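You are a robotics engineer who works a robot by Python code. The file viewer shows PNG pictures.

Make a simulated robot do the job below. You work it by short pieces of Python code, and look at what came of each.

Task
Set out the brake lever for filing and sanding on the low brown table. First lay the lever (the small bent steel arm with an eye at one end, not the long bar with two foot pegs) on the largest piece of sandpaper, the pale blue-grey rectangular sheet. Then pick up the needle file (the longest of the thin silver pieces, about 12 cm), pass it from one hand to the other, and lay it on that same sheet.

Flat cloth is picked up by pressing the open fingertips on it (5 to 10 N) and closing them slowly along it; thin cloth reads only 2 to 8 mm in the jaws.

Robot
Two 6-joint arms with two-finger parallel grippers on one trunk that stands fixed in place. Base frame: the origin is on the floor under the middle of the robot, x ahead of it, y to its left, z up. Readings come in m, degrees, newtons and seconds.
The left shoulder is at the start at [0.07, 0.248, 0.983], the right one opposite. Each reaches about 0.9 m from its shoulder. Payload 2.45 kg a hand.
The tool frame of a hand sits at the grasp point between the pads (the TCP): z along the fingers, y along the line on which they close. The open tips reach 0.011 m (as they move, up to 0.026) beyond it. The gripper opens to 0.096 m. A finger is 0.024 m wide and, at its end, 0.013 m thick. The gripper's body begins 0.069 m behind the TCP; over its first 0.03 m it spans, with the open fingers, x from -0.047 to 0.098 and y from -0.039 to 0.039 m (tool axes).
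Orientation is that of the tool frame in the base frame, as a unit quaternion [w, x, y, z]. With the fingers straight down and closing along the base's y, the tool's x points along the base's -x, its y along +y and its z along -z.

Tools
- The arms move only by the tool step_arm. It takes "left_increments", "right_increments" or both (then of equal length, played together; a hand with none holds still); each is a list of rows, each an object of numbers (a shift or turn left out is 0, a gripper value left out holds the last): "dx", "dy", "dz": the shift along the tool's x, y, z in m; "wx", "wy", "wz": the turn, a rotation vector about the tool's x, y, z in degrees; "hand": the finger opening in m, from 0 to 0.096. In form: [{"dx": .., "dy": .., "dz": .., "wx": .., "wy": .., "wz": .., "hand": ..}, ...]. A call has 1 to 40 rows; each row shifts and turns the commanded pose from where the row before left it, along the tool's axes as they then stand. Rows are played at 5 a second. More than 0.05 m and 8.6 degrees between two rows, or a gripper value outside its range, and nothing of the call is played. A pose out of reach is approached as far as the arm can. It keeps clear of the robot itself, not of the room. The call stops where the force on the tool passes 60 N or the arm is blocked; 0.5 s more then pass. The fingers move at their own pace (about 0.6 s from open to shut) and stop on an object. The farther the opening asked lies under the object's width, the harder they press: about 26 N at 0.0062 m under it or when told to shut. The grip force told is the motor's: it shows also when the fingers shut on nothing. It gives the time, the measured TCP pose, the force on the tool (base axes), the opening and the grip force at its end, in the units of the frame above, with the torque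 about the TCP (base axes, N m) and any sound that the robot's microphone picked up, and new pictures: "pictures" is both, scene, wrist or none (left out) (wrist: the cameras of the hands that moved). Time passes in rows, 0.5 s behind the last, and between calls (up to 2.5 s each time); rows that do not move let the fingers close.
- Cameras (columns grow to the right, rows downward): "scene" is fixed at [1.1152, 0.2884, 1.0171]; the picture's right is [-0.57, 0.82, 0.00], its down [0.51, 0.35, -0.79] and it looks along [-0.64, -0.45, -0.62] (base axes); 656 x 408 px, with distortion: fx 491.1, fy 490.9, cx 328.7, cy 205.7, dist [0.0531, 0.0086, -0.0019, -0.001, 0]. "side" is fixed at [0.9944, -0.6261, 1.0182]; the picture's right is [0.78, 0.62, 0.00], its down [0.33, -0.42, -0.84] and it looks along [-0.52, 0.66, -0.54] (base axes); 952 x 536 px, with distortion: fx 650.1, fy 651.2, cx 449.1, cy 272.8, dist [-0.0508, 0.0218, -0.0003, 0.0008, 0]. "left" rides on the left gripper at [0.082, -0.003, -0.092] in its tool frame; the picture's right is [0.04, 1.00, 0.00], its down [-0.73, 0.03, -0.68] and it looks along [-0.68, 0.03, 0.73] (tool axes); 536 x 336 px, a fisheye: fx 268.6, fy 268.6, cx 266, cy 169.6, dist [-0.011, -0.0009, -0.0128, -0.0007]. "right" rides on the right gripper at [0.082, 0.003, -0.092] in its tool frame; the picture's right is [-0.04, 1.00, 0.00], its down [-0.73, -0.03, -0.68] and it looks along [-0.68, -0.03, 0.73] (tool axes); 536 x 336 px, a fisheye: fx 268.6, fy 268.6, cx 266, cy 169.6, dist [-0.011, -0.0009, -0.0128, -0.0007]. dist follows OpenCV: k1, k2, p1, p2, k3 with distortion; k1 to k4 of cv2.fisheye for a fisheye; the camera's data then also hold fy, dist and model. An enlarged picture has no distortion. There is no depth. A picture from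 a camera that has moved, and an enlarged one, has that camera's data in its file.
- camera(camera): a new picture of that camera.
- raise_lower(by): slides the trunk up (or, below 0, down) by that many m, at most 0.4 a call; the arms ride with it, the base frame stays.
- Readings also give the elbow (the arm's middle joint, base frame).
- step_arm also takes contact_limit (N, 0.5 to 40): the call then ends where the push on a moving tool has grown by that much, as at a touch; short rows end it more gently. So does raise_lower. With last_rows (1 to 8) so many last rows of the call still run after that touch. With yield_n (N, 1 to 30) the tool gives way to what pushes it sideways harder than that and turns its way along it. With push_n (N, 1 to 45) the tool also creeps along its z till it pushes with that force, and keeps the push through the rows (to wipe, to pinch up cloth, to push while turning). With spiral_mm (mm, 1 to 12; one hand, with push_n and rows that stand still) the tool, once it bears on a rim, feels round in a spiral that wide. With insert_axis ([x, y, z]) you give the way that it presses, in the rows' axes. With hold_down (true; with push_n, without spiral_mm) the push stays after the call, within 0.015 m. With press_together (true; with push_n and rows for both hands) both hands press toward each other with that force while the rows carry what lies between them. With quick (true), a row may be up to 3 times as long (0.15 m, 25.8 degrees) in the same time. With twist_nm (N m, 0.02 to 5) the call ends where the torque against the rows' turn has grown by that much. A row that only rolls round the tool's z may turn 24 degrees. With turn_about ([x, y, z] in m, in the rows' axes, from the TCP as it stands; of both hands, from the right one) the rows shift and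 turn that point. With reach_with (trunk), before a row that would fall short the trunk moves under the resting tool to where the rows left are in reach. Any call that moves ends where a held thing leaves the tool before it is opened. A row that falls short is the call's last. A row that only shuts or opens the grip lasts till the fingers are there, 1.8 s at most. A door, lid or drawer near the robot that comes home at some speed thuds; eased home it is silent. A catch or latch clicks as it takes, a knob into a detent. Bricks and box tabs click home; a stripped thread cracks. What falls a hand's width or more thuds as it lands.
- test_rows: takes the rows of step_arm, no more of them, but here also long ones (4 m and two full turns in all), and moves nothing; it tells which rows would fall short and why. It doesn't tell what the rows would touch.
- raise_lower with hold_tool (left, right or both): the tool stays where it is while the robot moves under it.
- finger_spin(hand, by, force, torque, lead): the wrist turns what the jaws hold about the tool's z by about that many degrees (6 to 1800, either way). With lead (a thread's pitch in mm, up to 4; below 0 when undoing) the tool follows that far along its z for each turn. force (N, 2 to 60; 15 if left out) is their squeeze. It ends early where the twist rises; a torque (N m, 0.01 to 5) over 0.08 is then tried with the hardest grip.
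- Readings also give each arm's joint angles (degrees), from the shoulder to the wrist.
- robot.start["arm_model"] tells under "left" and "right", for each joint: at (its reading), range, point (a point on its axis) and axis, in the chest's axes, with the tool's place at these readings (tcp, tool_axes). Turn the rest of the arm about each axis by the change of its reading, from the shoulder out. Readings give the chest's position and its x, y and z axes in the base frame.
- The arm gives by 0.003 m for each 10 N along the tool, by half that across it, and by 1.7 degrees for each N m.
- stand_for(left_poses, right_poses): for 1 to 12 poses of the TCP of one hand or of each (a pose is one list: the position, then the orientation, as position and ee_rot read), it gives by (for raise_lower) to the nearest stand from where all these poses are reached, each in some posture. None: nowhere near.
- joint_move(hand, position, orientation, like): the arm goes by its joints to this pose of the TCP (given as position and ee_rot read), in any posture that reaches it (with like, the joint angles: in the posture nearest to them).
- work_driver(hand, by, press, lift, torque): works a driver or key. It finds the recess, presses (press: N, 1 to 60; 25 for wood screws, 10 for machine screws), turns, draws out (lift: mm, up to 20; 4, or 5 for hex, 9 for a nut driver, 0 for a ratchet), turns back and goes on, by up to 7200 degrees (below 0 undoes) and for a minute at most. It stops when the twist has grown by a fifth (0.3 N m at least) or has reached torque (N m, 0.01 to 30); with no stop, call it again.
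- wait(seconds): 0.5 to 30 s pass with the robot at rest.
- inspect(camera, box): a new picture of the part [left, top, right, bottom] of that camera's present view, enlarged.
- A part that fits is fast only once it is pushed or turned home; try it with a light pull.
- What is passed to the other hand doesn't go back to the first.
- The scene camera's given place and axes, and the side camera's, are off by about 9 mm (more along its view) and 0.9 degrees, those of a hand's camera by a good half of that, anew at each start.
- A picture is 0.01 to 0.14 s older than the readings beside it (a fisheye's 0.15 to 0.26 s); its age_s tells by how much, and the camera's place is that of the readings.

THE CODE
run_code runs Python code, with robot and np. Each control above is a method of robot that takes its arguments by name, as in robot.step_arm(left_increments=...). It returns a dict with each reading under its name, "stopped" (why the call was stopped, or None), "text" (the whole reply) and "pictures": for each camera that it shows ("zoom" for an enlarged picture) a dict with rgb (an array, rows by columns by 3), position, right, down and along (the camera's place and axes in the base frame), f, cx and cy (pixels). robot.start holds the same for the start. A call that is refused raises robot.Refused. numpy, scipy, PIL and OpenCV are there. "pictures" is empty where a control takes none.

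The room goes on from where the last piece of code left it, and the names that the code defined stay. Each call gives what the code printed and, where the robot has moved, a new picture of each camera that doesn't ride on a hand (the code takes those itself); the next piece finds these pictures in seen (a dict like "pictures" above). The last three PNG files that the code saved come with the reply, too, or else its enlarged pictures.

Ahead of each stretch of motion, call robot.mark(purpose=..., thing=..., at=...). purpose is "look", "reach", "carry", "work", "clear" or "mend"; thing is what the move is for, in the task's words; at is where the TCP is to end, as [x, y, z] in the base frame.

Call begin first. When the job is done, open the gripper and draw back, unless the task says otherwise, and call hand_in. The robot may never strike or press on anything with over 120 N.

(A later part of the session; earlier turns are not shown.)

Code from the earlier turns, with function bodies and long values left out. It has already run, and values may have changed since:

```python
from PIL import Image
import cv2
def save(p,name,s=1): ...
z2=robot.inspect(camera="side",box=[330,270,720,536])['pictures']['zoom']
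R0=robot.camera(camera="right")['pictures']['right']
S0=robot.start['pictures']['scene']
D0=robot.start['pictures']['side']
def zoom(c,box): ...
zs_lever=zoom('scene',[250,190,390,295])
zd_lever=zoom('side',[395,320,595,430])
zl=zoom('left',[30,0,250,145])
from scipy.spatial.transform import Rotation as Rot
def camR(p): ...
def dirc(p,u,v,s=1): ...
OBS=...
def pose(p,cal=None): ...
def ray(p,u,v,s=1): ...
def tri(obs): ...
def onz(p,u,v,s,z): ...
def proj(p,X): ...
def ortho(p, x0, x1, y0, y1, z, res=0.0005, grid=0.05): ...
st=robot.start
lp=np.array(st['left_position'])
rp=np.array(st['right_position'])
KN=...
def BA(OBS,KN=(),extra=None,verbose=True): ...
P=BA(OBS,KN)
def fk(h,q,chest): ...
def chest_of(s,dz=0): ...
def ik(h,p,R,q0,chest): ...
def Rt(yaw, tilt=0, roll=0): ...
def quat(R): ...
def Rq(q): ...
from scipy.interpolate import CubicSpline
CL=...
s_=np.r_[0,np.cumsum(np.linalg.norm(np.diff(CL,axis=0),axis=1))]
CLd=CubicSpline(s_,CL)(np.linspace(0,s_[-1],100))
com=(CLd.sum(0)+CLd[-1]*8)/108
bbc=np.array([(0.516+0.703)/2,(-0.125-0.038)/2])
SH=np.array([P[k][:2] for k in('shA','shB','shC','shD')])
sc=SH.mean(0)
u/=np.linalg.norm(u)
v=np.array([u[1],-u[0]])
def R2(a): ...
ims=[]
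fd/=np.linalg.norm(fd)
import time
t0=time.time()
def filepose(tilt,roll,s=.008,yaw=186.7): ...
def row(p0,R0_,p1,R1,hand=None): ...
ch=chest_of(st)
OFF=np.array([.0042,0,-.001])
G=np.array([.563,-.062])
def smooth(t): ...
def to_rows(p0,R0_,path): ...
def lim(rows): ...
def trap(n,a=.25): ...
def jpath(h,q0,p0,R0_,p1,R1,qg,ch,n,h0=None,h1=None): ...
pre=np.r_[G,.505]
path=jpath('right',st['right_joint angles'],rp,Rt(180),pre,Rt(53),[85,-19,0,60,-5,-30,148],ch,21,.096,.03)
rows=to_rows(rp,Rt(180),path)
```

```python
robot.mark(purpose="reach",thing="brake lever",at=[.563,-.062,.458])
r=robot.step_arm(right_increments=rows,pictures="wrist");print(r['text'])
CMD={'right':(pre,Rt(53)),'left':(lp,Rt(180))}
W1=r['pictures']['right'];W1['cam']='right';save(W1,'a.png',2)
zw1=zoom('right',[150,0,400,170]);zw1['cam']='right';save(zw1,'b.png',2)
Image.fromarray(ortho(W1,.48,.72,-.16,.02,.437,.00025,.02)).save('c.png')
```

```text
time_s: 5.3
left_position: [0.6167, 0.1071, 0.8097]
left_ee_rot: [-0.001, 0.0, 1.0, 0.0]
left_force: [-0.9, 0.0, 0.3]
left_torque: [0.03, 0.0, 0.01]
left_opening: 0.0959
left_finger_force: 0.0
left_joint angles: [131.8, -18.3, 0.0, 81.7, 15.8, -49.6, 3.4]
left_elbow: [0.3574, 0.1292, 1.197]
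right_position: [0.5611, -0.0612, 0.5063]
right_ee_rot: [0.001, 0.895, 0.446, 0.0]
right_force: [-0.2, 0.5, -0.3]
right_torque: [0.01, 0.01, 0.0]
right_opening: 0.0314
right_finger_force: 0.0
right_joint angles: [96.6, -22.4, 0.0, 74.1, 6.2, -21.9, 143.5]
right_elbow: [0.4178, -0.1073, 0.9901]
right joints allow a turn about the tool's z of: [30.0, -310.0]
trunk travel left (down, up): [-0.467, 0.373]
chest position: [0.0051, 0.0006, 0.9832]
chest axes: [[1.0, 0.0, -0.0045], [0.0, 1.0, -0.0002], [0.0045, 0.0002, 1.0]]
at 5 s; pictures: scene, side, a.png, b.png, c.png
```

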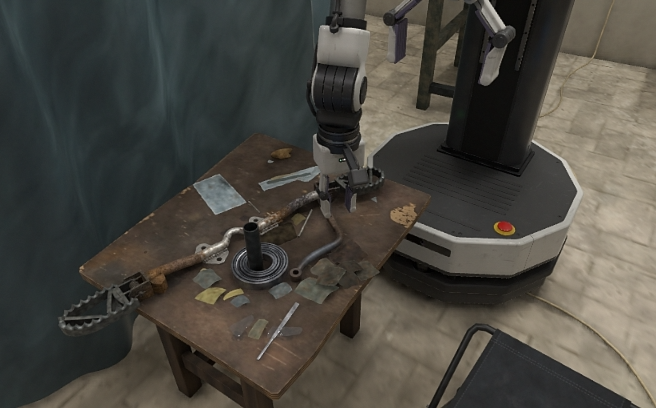

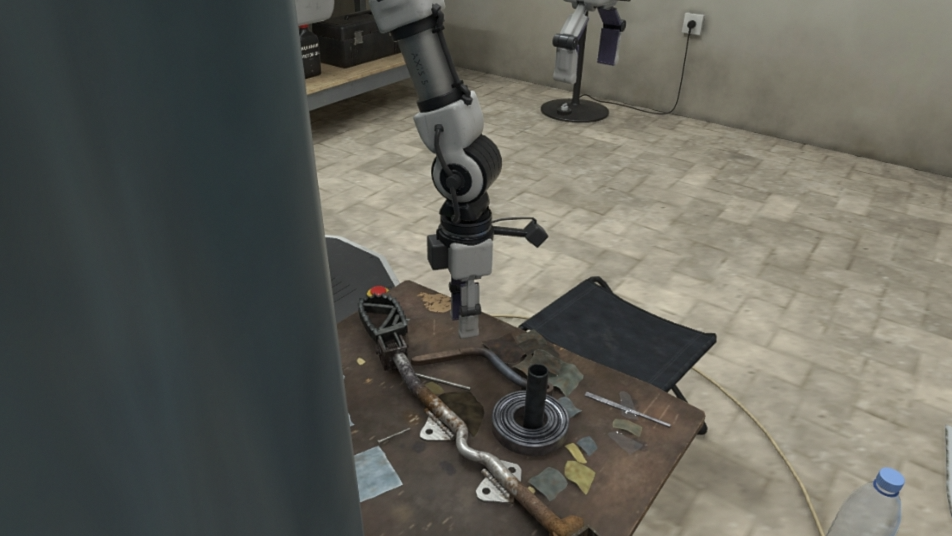

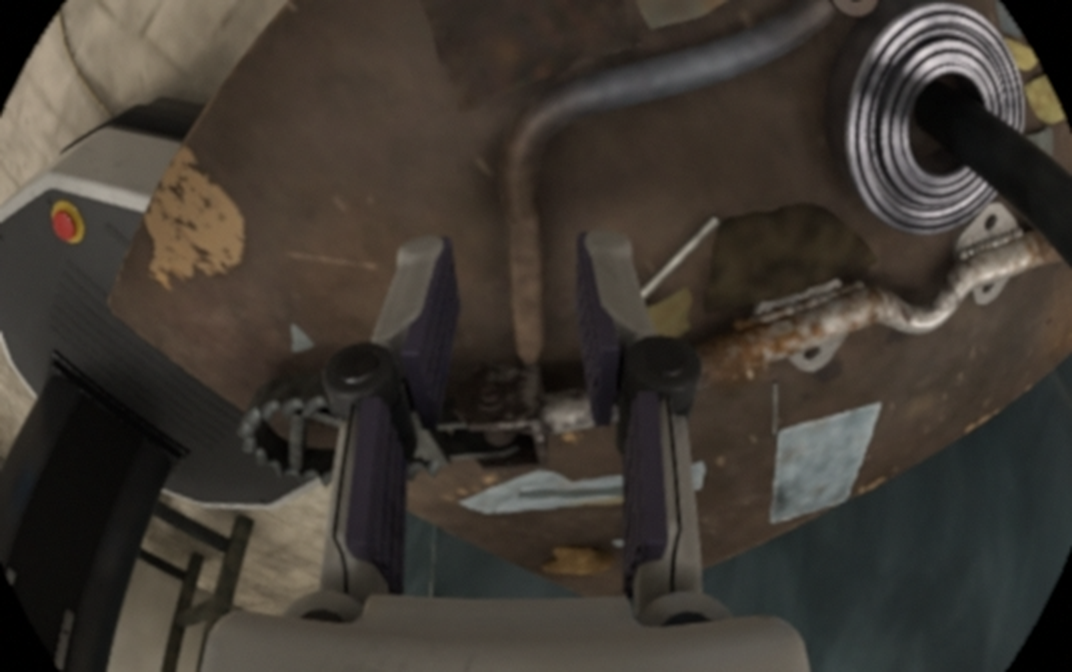

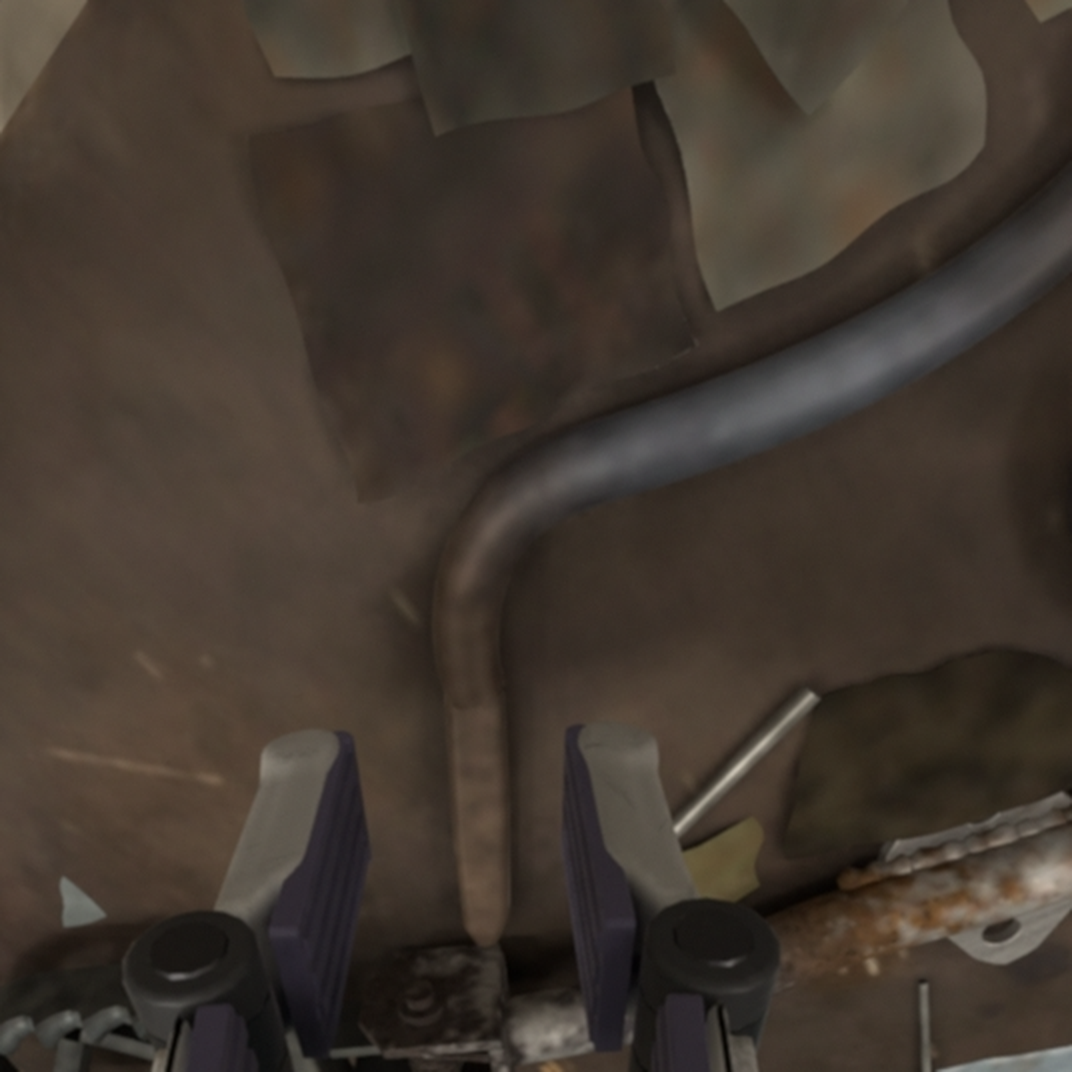

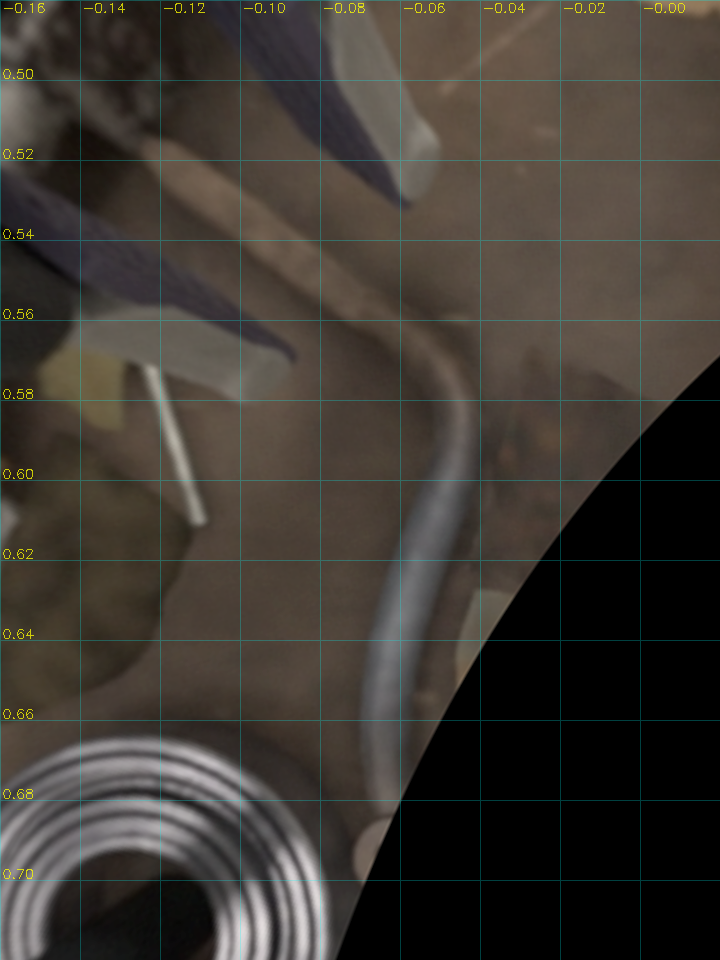

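```python
def zoom(c,box):
    p=robot.inspect(camera=c,box=box)['pictures']['zoom'];p['cam']=c;return p
za=zoom('scene',[295,175,385,235]);zb=zoom('side',[410,295,530,370])
save(za,'a.png',1.5);save(zb,'b.png')
OBS['rod'].append((zw1,812,694,2));OBS['nail'].append((zw1,924,982,2));OBS['h1'].append((zw1,998,932,2))
OBS['scr1']=[(zs_lever,683,286,1.5),(zd_lever,411,105,1),(zw1,364,504,2)]
OBS['scr2']=[(zs_lever,773,388,1.5),(zd_lever,553,67,1),(zw1,248,135,2)]
OBS['scr3']=[(zs_lever,529,399,1.5),(zd_lever,553,227,1),(zw1,717,311,2)]
OBS['ylw2']=[(zs_lever,409,167,1.5),(zd_lever,179,299,1)]
del OBS['ylw2']
OBS['shB'].append((W1,881,403,2));OBS['shD'].append((W1,771,522,2))
P=BA(OBS,KN)
print(r['right_position'],W1['position'],Rt(53).T@(W1['position']-r['right_position']),Rt(180).T@(R0['position']-rp))
```

```text
scene [  5.1834  -2.8648 -12.2979] [-0.7559  0.7315  1.0284]
side [-4.0638 -0.5419  2.7082] [ 0.0545 -0.3794 -0.4501]
left [ 0.0352 -1.8364 -1.6595] [-0.0921 -0.0369  0.6545]
right [ 3.3773 -3.7886 -0.1236] [ 0.4616  0.4666 -0.3404]
shA [ 0.5856 -0.2572  0.4289] [0.5 0.2 0.6 0.2]
shB [ 0.6462 -0.2812  0.429 ] [0.2 0.1 0.3 0.3 0.1]
shC [ 0.6009 -0.3875  0.4285] [0.4 0.3 0.2]
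shD [ 0.5442 -0.3678  0.4287] [0.3 0.4 0.2 0.4]
nail [ 0.597  -0.2135  0.4304] [0.1 0.4 0.6 0.4 0.3]
h1 [ 0.6195 -0.204   0.4328] [0.3 0.2 0.3 0.2 0.3]
h2 [ 0.7262 -0.2315  0.4328] [0.2 0.5 0.9 0.4]
tube [ 0.7145 -0.121   0.5261] [0.2 0.4 0.3 0.4]
rod [ 0.6116 -0.1114  0.4315] [0.2 0.3 0.3 0.1]
fblade [ 0.7343 -0.0221  0.4309] [0.7 0.2 0.8]
fhandle [ 0.8444 -0.0092  0.4314] [0.4 0.2 0.5]
fmid [ 0.7636 -0.0191  0.4311] [0.1 0.1]
fneck [ 0.8051 -0.0138  0.4313] [0.2 0.2]
eye [ 0.6925 -0.0566  0.4434] [0.2 0.2]
ltip [ 0.5183 -0.1205  0.4369] [0.1 0.5 0.4]
strip [ 0.538  -0.2512  0.429 ] [0.  0.3 0.4 0.3]
greenC [ 0.8177 -0.0304  0.4292] [0.3 0.5 0.7]
greenD [ 0.8223 -0.0474  0.4294] [0.4 0.2 0.5]
ylw [ 0.7913 -0.1226  0.4288] [0. 0.]
blueq [ 0.7467 -0.0551  0.4323] [0.8 0.1 0.8]
scr1 [ 0.5671 -0.0256  0.4365] [0.3 0.3 0.3]
scr2 [0.5886 0.0185 0.4352] [0.2 0.  0.2]
scr3 [ 0.6287 -0.0401  0.4318] [0.3 0.1 0.2]
[0.5611, -0.0612, 0.5063] [0.6117 0.0016 0.5983] [ 0.0806  0.0026 -0.092 ] [ 0.081   0.0035 -0.0923]
at 5 s; pictures: a.png, b.png
```

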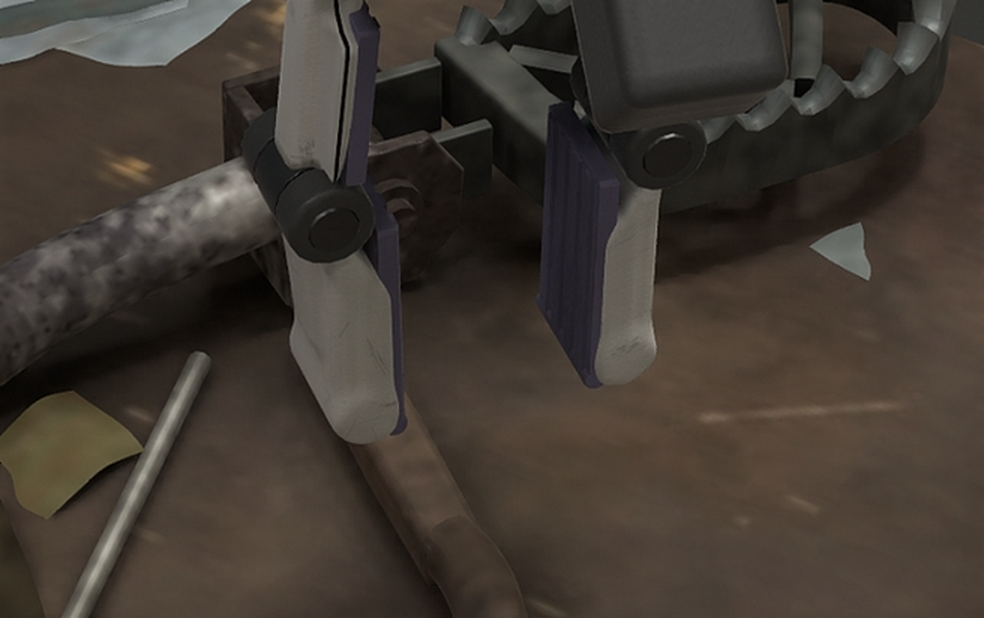

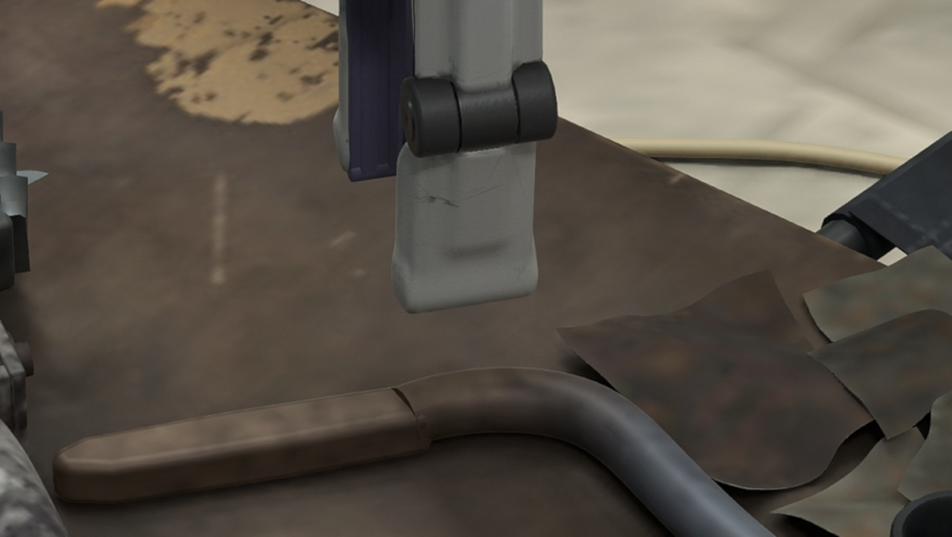

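```python
t1=tri([(za,592,387,1.5),(zw1,348,733,2)]);t2=tri([(za,399,434,1.5),(zw1,573,726,2)]);t3=tri([(za,541,307,1.5),(zb,352,181,1)])
p=np.array(r['right_position']);R=Rq(r['right_ee_rot'])
for t in(t1,t2,t3):print(t,R.T@(t-p))
j=tri([(za,448,522,1.5),(zb,403,398,1),(zw1,468,708,2)]);print('joint top',j,R.T@(j-p))
for uv in[(446,708),(503,708),(436,620),(500,620),(442,560),(452,800),(510,800)]:
    X=onz(zw1,*uv,2,.4355);print(uv,X,R.T@(X-p))
print('scrap',R.T@(P['scr1']-p))
print('block top',tri([(za,223,84,1.5),(zw1,545,1062,2)]))
print('blk',tri([(za,492,122,1.5),(z2,222,135,1)]))
```

```text
[ 0.5571 -0.0392  0.4828] [ 0.0152 -0.0165  0.0235]
[ 0.5829 -0.0605  0.4806] [0.0137 0.017  0.0257]
[ 0.5406 -0.0593  0.4801] [-0.0108 -0.0175  0.0262]
joint top [ 0.5584 -0.0661  0.4402] [-0.0055  0.0006  0.0661]
(446, 708) [ 0.5523 -0.065   0.4355] [-0.0083 -0.0049  0.0708]
(503, 708) [ 0.5613 -0.0723  0.4355] [-0.0087  0.0067  0.0708]
(436, 620) [ 0.563  -0.0496  0.4355] [ 0.0104 -0.0056  0.0708]
(500, 620) [ 0.5724 -0.0572  0.4355] [0.01   0.0065 0.0708]
(442, 560) [ 0.5713 -0.0418  0.4355] [ 0.0217 -0.0037  0.0708]
(452, 800) [ 0.5384 -0.0832  0.4355] [-0.0312 -0.005   0.0708]
(510, 800) [ 0.5484 -0.0912  0.4355] [-0.0316  0.0078  0.0708]
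scrap [ 0.0321 -0.0167  0.0698]
block top [ 0.5212 -0.1383  0.475 ]
blk [ 0.4816 -0.1099  0.4566]
at 5 s; pictures: none, as the robot has not moved
```

```python
def show(r,hs=('left','right')):
    print('t',r['time_s'],'stopped',r['stopped'],'chest',r['chest position'])
    for h in hs: print(h,r[h+'_position'],r[h+'_ee_rot'],'F',r[h+'_force'],'T',r[h+'_torque'],'open',r[h+'_opening'],r[h+'_finger_force'],r[h+'_joint angles'])
    ex=[l for l in r['text'].split('\n') if not l.startswith(('left','right','chest','time_s','trunk'))]
    if ex: print(ex)
def line(p0,R0_,p1,R1,n,h0=None,h1=None,a=.3):
    w=Rot.from_matrix(R1@R0_.T).as_rotvec()
    return [(np.array(p0)+(np.array(p1)-p0)*s,Rot.from_rotvec(w*s).as_matrix()@R0_,None if h0 is None else h0+(h1-h0)*s) for s in trap(n,a)]
def go(right=None,left=None,**kw):
    a={}
    for h,path in(('right',right),('left',left)):
        if path is not None:a[h+'_increments']=to_rows(*CMD[h],path)
    r=robot.step_arm(**a,**kw)
    for h,path in(('right',right),('left',left)):
        if path is not None: CMD[h]=(np.array(r[h+'_position']),Rq(r[h+'_ee_rot'])) if r['stopped'] else (np.array(path[-1][0]),path[-1][1])
    for k,p in r['pictures'].items():p['cam']=k
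    show(r,[h for h,pp in(('right',right),('left',left)) if pp is not None]);return r
p0,R=CMD['right']
gp=p0+R@np.array([.002,-.0003,.048])
r=go(right=line(p0,R,gp,R,5))
za=zoom('scene',[295,195,385,255]);zb=zoom('side',[410,315,530,390]);zw=zoom('right',[180,60,340,190])
save(za,'a.png',1.5);save(zb,'b.png');save(zw,'c.png',1.5)
```

```text
t 6.7 stopped None chest [0.0052, 0.0005, 0.9832]
right [0.5625, -0.0602, 0.457] [0.0, 0.895, 0.446, -0.001] F [-1.0, 0.1, 0.7] T [-0.02, 0.0, 0.0] open 0.0314 0.1 [88.3, -20.6, 0.0, 65.4, -2.0, -22.9, 149.4]
at 7 s; pictures: scene, side, a.png, b.png, c.png
```

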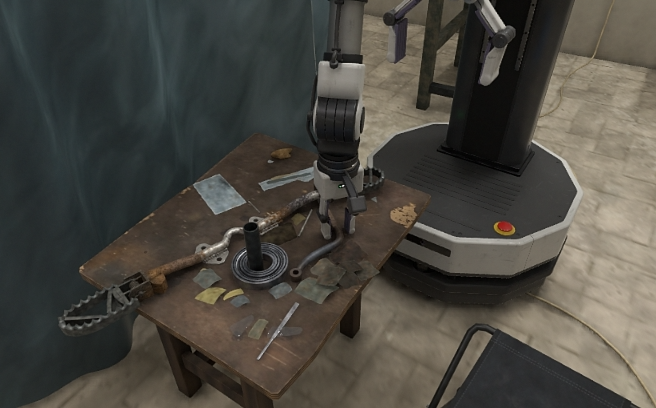

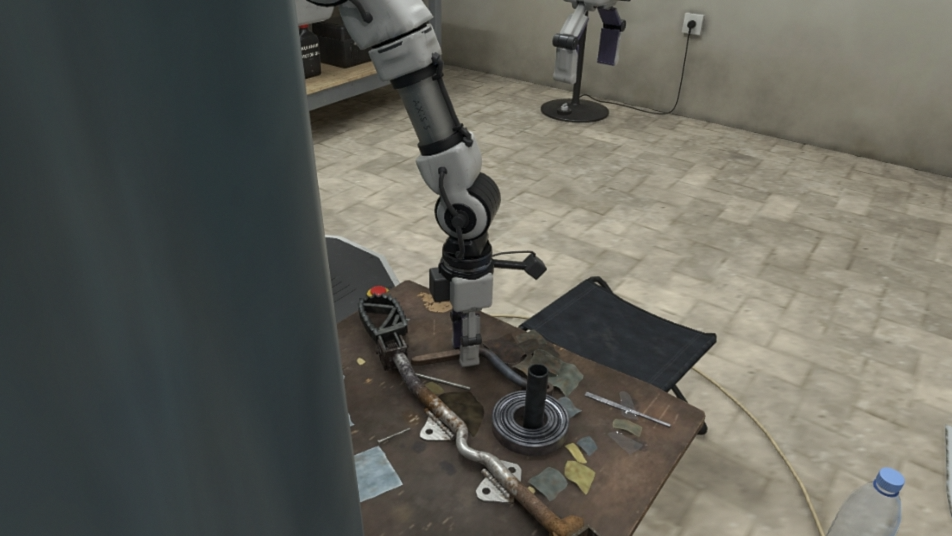

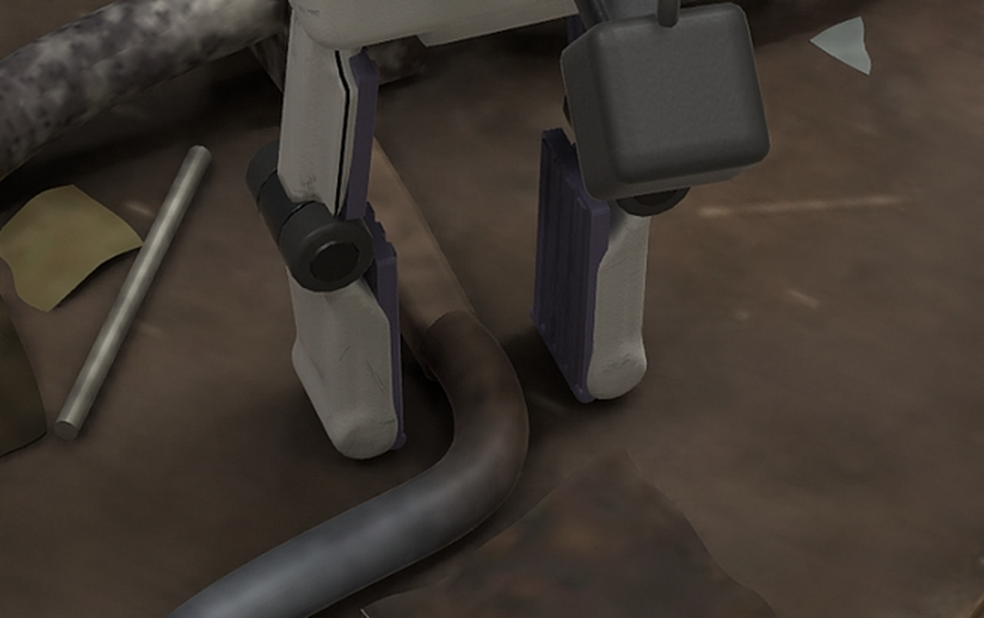

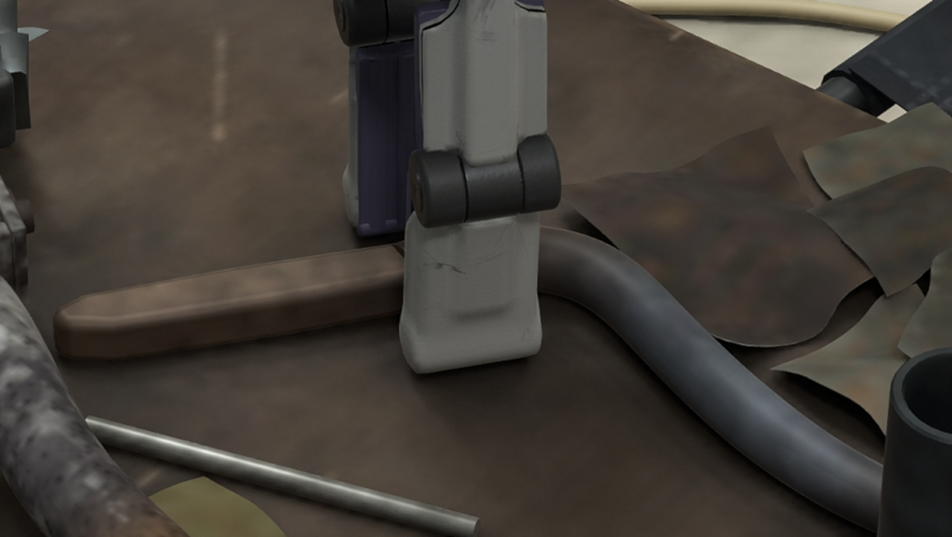

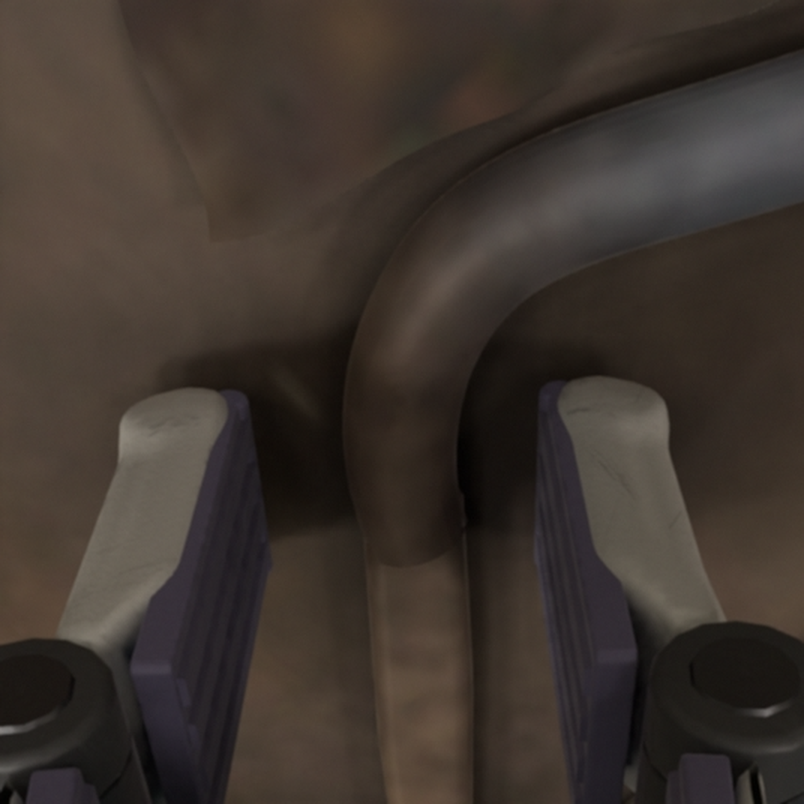

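```python
r=go(right=[(gp,R,.018),(gp,R,0.0),(gp,R,0.0)])
GRASP=(np.array(r['right_position']),Rq(r['right_ee_rot']))
if 0.005<r['right_opening']<0.016:
    al=55;Gm=GRASP[0][:2]
    SH=np.array([P[k][:2] for k in('shA','shB','shC','shD')]);sc=SH.mean(0)
    Gt=(Gm-com)@R2(al).T+sc-0.001*u-0.006*v;print('target',Gt)
    robot.mark(purpose="carry",thing="brake lever",at=[float(Gt[0]),float(Gt[1]),.458])
    up=gp+np.array([.003,.002,.052])
    r=go(right=line(gp,R,up,R,5),pictures='wrist')
    za=zoom('scene',[250,170,390,295]);zb=zoom('side',[395,290,595,420])
    save(za,'a.png',1.5);save(zb,'b.png');save(r['pictures']['right'],'c.png',2)
```

```text
t 7.8 stopped None chest [0.0052, 0.0005, 0.9832]
right [0.5623, -0.0606, 0.4575] [0.0, 0.895, 0.447, -0.001] F [0.1, -0.1, -0.1] T [0.02, -0.1, 0.03] open 0.0129 25.8 [88.4, -20.6, 0.0, 65.6, -1.8, -22.8, 149.2]
target [ 0.5597 -0.3526]
t 9.2 stopped None chest [0.0053, 0.0005, 0.9832]
right [0.5648, -0.059, 0.5092] [0.001, 0.895, 0.446, -0.002] F [-0.4, 0.2, -1.3] T [0.01, 0.07, 0.0] open 0.0129 25.5 [96.7, -22.5, 0.0, 73.1, 6.2, -23.3, 143.7]
at 9 s; pictures: scene, side, a.png, b.png, c.png
```

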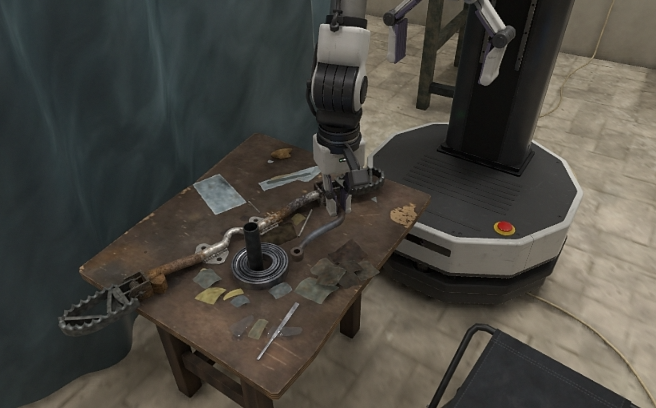

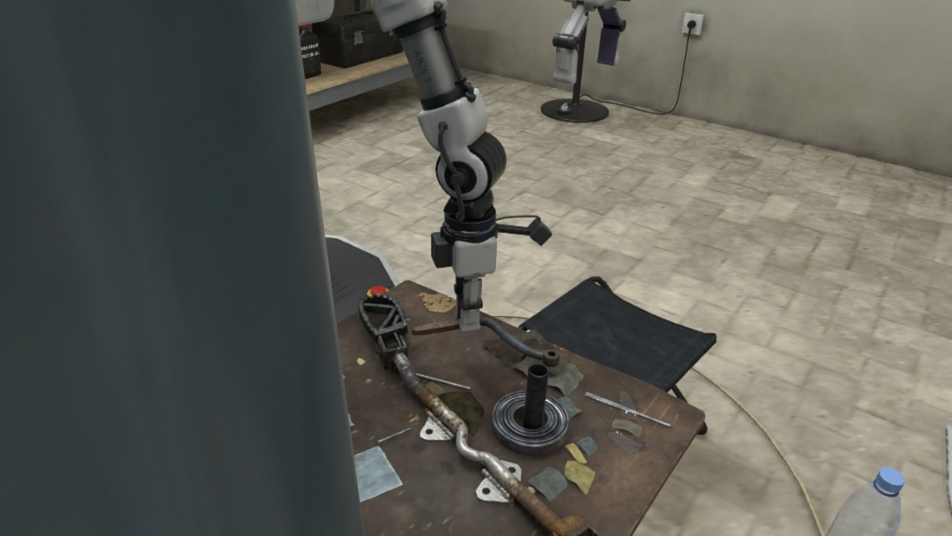

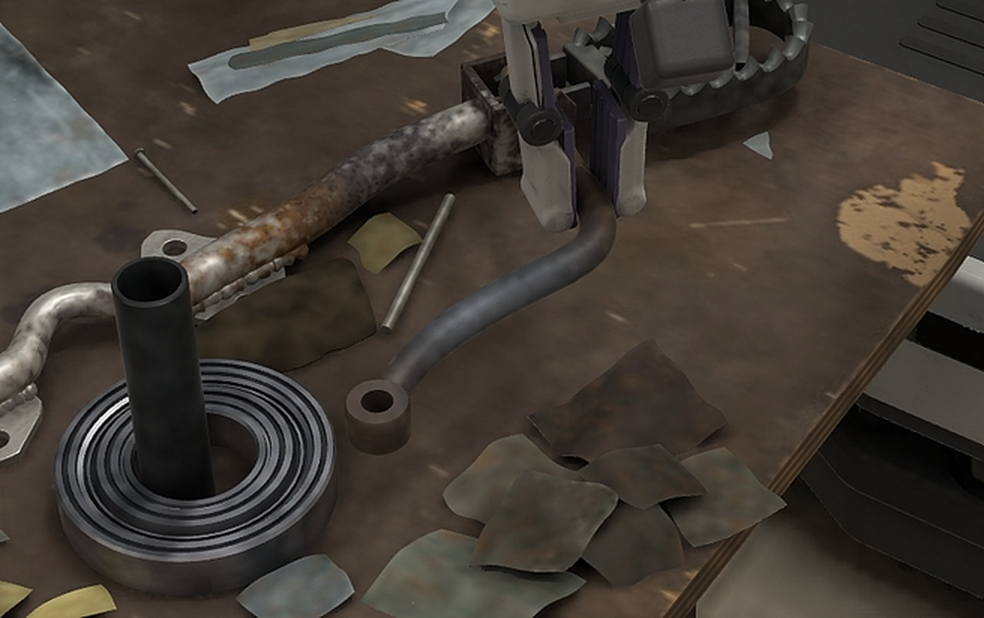

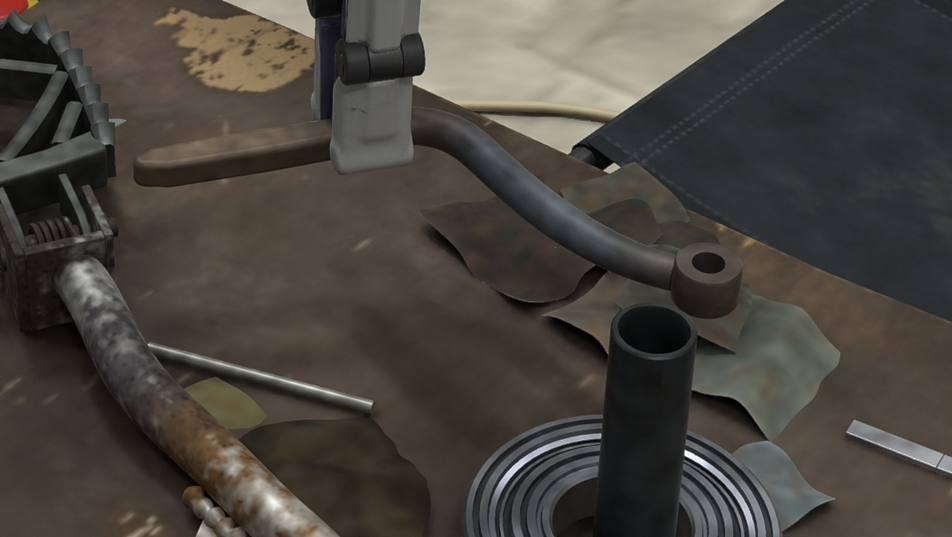

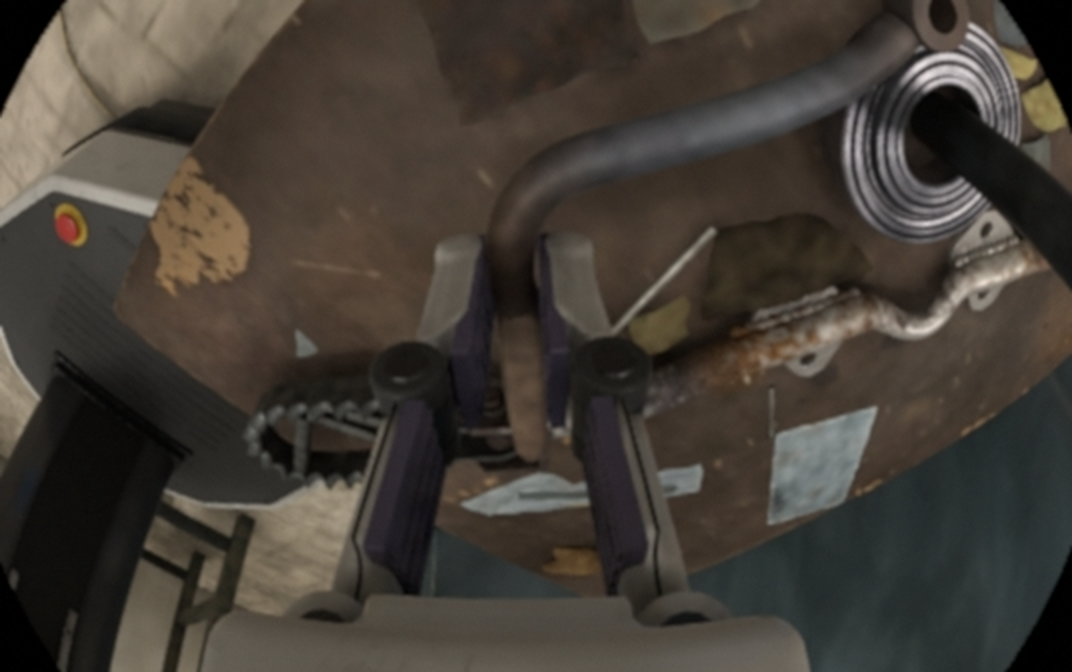

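```python
eye=tri([(za,377,401,1.5),(zb,707,263,1)]);print('eye',eye,'moved',eye-P['eye'],'tcp moved',np.array(r['right_position'])-GRASP[0])
p=np.array(r['right_position']);R=Rq(r['right_ee_rot']);eye_t=R.T@(eye-p);tip_t=GRASP[1].T@(P['ltip']-GRASP[0])
def bez(pts,n,a=.25):
    from math import comb
    t=np.linspace(0,1,500);pts=np.array(pts,float);k=len(pts)-1
    C=sum(comb(k,i)*np.outer((1-t)**(k-i)*t**i,pts[i]) for i in range(k+1))
    s=np.r_[0,np.cumsum(np.linalg.norm(np.diff(C,axis=0),axis=1))];s/=s[-1];S=trap(n,a)
    return np.c_[[np.interp(S,s,C[:,j]) for j in range(3)]].T,S
p0=CMD['right'][0];pl=np.array([Gt[0]+.0015,Gt[1],.472])
C,S=bez([p0,[.545,-.11,.545],[.55,-.25,.54],[pl[0],pl[1],.54],pl],16)
path=[(c,Rt(53+55*min(1,s/.8)**.8)) for c,s in zip(C,S)]
for c,R in path:
    e=c+R@eye_t;print(c,'eye',e,'gap',round(np.linalg.norm((e-P['tube'])[:2])-.024,3),'tip',c+R@tip_t)
rows=to_rows(*CMD['right'],path);print(lim(rows));print(robot.test_rows(right_increments=rows+[{'dz':.016}])['text'])
q,e=ik('right',pl-OFF,Rt(108),[90,8,0,70,0,-20,60],chest_of(r));print(q,fk('right',q,chest_of(r))[2])
```

```text
eye [ 0.6927 -0.0511  0.494 ] moved [0.0002 0.0054 0.0506] tcp moved [0.0025 0.0016 0.0517]
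[ 0.5655 -0.0618  0.5113] eye [ 0.6931 -0.0491  0.4965] gap 0.051 tip [ 0.5237 -0.1232  0.4906]
[ 0.5626 -0.0711  0.5162] eye [ 0.6891 -0.0505  0.5014] gap 0.051 tip [ 0.5247 -0.1351  0.4955]
[ 0.5591 -0.0871  0.5222] eye [ 0.6835 -0.0562  0.5074] gap 0.048 tip [ 0.5265 -0.1539  0.5015]
[ 0.5559 -0.1099  0.5279] eye [ 0.6766 -0.0669  0.5131] gap 0.042 tip [ 0.5301 -0.1796  0.5072]
[ 0.5538 -0.1366  0.5322] eye [ 0.6695 -0.0813  0.5173] gap 0.036 tip [ 0.5353 -0.2085  0.5115]
[ 0.5527 -0.1635  0.5347] eye [ 0.6626 -0.0974  0.5199] gap 0.033 tip [ 0.5412 -0.2369  0.514 ]
[ 0.5525 -0.1905  0.5359] eye [ 0.6558 -0.1146  0.5211] gap 0.035 tip [ 0.5477 -0.2646  0.5152]
[ 0.5528 -0.2175  0.5358] eye [ 0.6491 -0.1328  0.521 ] gap 0.043 tip [ 0.5546 -0.2918  0.5151]
[ 0.5537 -0.2445  0.5344] eye [ 0.6424 -0.1519  0.5196] gap 0.054 tip [ 0.5618 -0.3183  0.5137]
[ 0.5549 -0.2713  0.5313] eye [ 0.6357 -0.1718  0.5165] gap 0.07 tip [ 0.5691 -0.3442  0.5106]
[ 0.5566 -0.2977  0.5259] eye [ 0.629 -0.192  0.511] gap 0.087 tip [ 0.5766 -0.3693  0.5051]
[ 0.5585 -0.3229  0.5164] eye [ 0.6253 -0.2136  0.5016] gap 0.105 tip [ 0.5822 -0.3934  0.4957]
[ 0.5601 -0.3418  0.5022] eye [ 0.627  -0.2324  0.4874] gap 0.118 tip [ 0.5839 -0.4122  0.4815]
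[ 0.561  -0.3503  0.4872] eye [ 0.6278 -0.2409  0.4724] gap 0.124 tip [ 0.5847 -0.4207  0.4665]
[ 0.5612 -0.3524  0.4765] eye [ 0.6281 -0.243   0.4617] gap 0.126 tip [ 0.5849 -0.4228  0.4558]
[ 0.5612 -0.3526  0.472 ] eye [ 0.6281 -0.2432  0.4572] gap 0.126 tip [ 0.5849 -0.423   0.4513]
(16, np.float64(0.027), np.float64(5.89))
every row is in reach
[ 92.4513  12.5686   0.      75.4299  -1.6244 -16.9413  60.9961] [array([ 0.0713, -0.1747,  0.9836]), array([ 0.0713, -0.247 ,  0.9836]), array([ 0.1812, -0.2715,  0.9883]), array([ 0.439 , -0.3287,  0.9682]), array([ 0.4965, -0.3408,  0.882 ]), array([ 0.557 , -0.3526,  0.6796]), array([ 0.557 , -0.3526,  0.6246])]
at 9 s; pictures: scene, side
```

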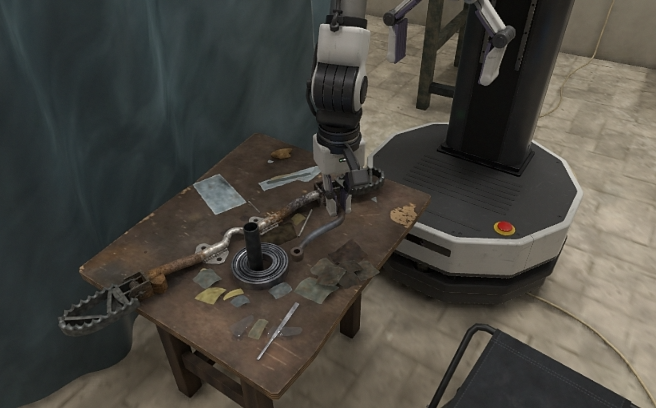

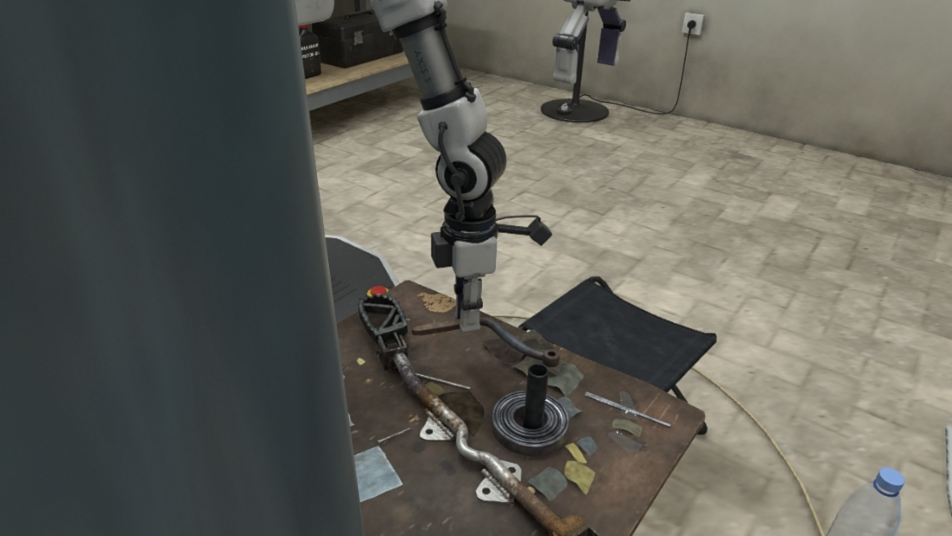

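```python
path=[(c,Rt(53+54*min(1,s/.8)**.8)) for c,s in zip(C,S)]
r=go(right=path,pictures='wrist')
W2=r['pictures']['right'];save(W2,'a.png',2)
za=zoom('scene',[170,150,310,250]);save(za,'b.png',1.5)
```

```text
t 13.2 stopped None chest [0.0042, -0.0003, 0.9818]
right [0.5588, -0.3535, 0.4723] [-0.002, 0.596, 0.803, -0.001] F [0.6, 0.2, -1.3] T [-0.02, 0.02, 0.02] open 0.0129 25.8 [92.8, 12.5, 0.0, 75.5, -2.0, -17.1, 62.5]
at 13 s; pictures: scene, side, a.png, b.png
```

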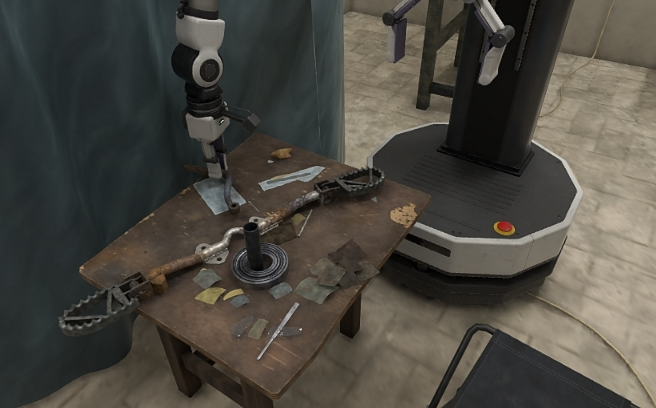

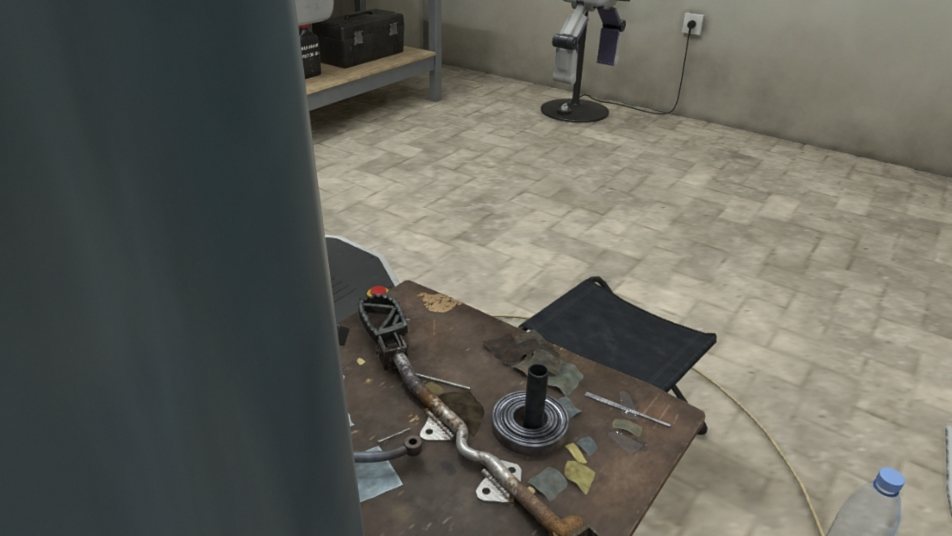

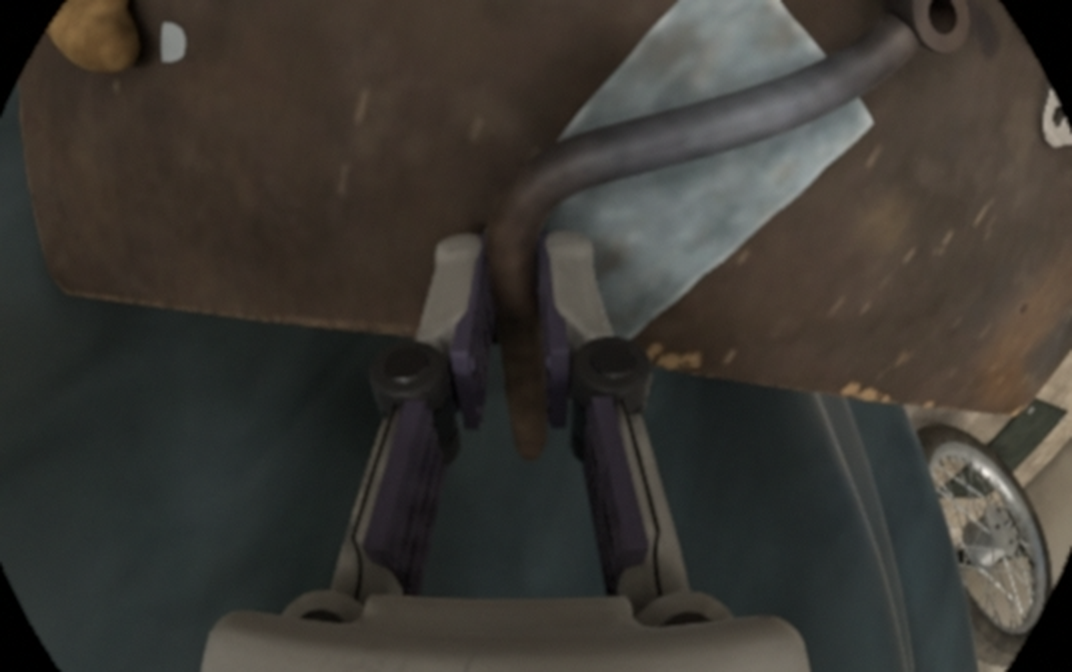

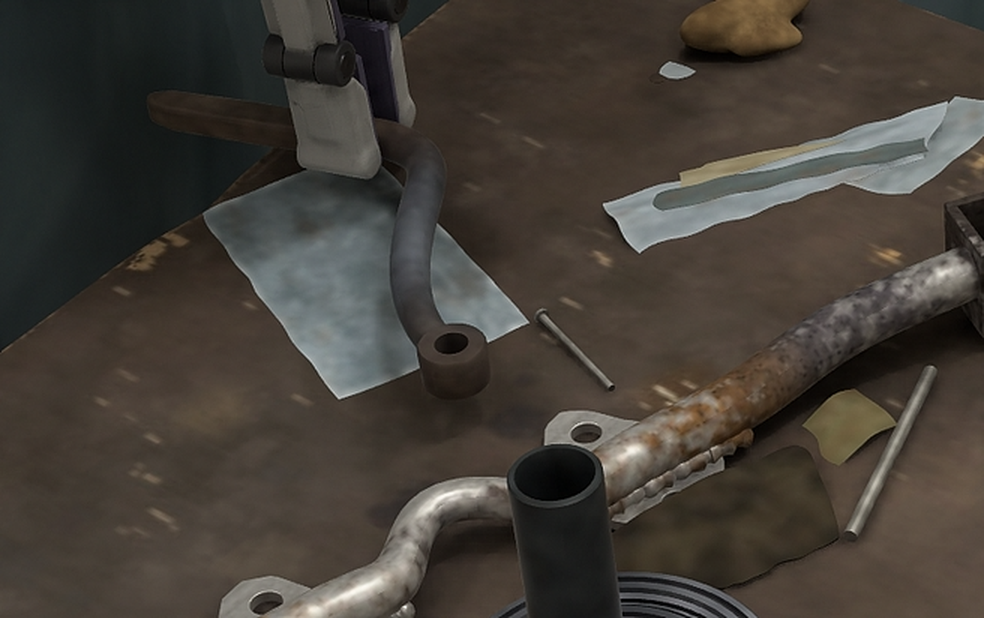

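```python
eye=tri([(za,451,343,1.5),(D0,413,441,1)]);print('eye',eye,(eye[:2]-sc)@np.c_[u,v],'tcp',(np.array(r['right_position'][:2])-sc)@np.c_[u,v])
p0,R=CMD['right']
r=go(right=[(p0+[.0012,.0012,-.004],R),(p0+[.002,.002,-.008],R),(p0+[.002,.002,-.011],R),(p0+[.002,.002,-.013],R),(p0+[.002,.002,-.0145],R),(p0+[.002,.002,-.016],R),(p0+[.002,.002,-.0175],R)],contact_limit=3)
za=zoom('scene',[170,150,310,250]);save(za,'b.png',1.5)
```

```text
eye [ 0.6306 -0.2444  0.4571] [0.0868 0.0045] tcp [-0.0411 -0.0217]
t 15.2 stopped stopped in row 7 (right hand): the force on the tool changed by as much as was asked; the commanded pose now lies on the row's line, as far along as the tool got chest [0.0042, -0.0003, 0.9818]
right [0.5621, -0.3494, 0.4581] [-0.003, 0.596, 0.803, -0.001] F [-0.2, -0.8, -1.0] T [-0.05, 0.01, 0.02] open 0.0129 26.5 [90.5, 11.8, 0.0, 72.8, -0.2, -17.7, 61.5]
["stopped in row 7 (right hand): the force on the tool changed by as much as was asked; the commanded pose now lies on the row's line, as far along as the tool got"]
at 15 s; pictures: scene, side, b.png
```

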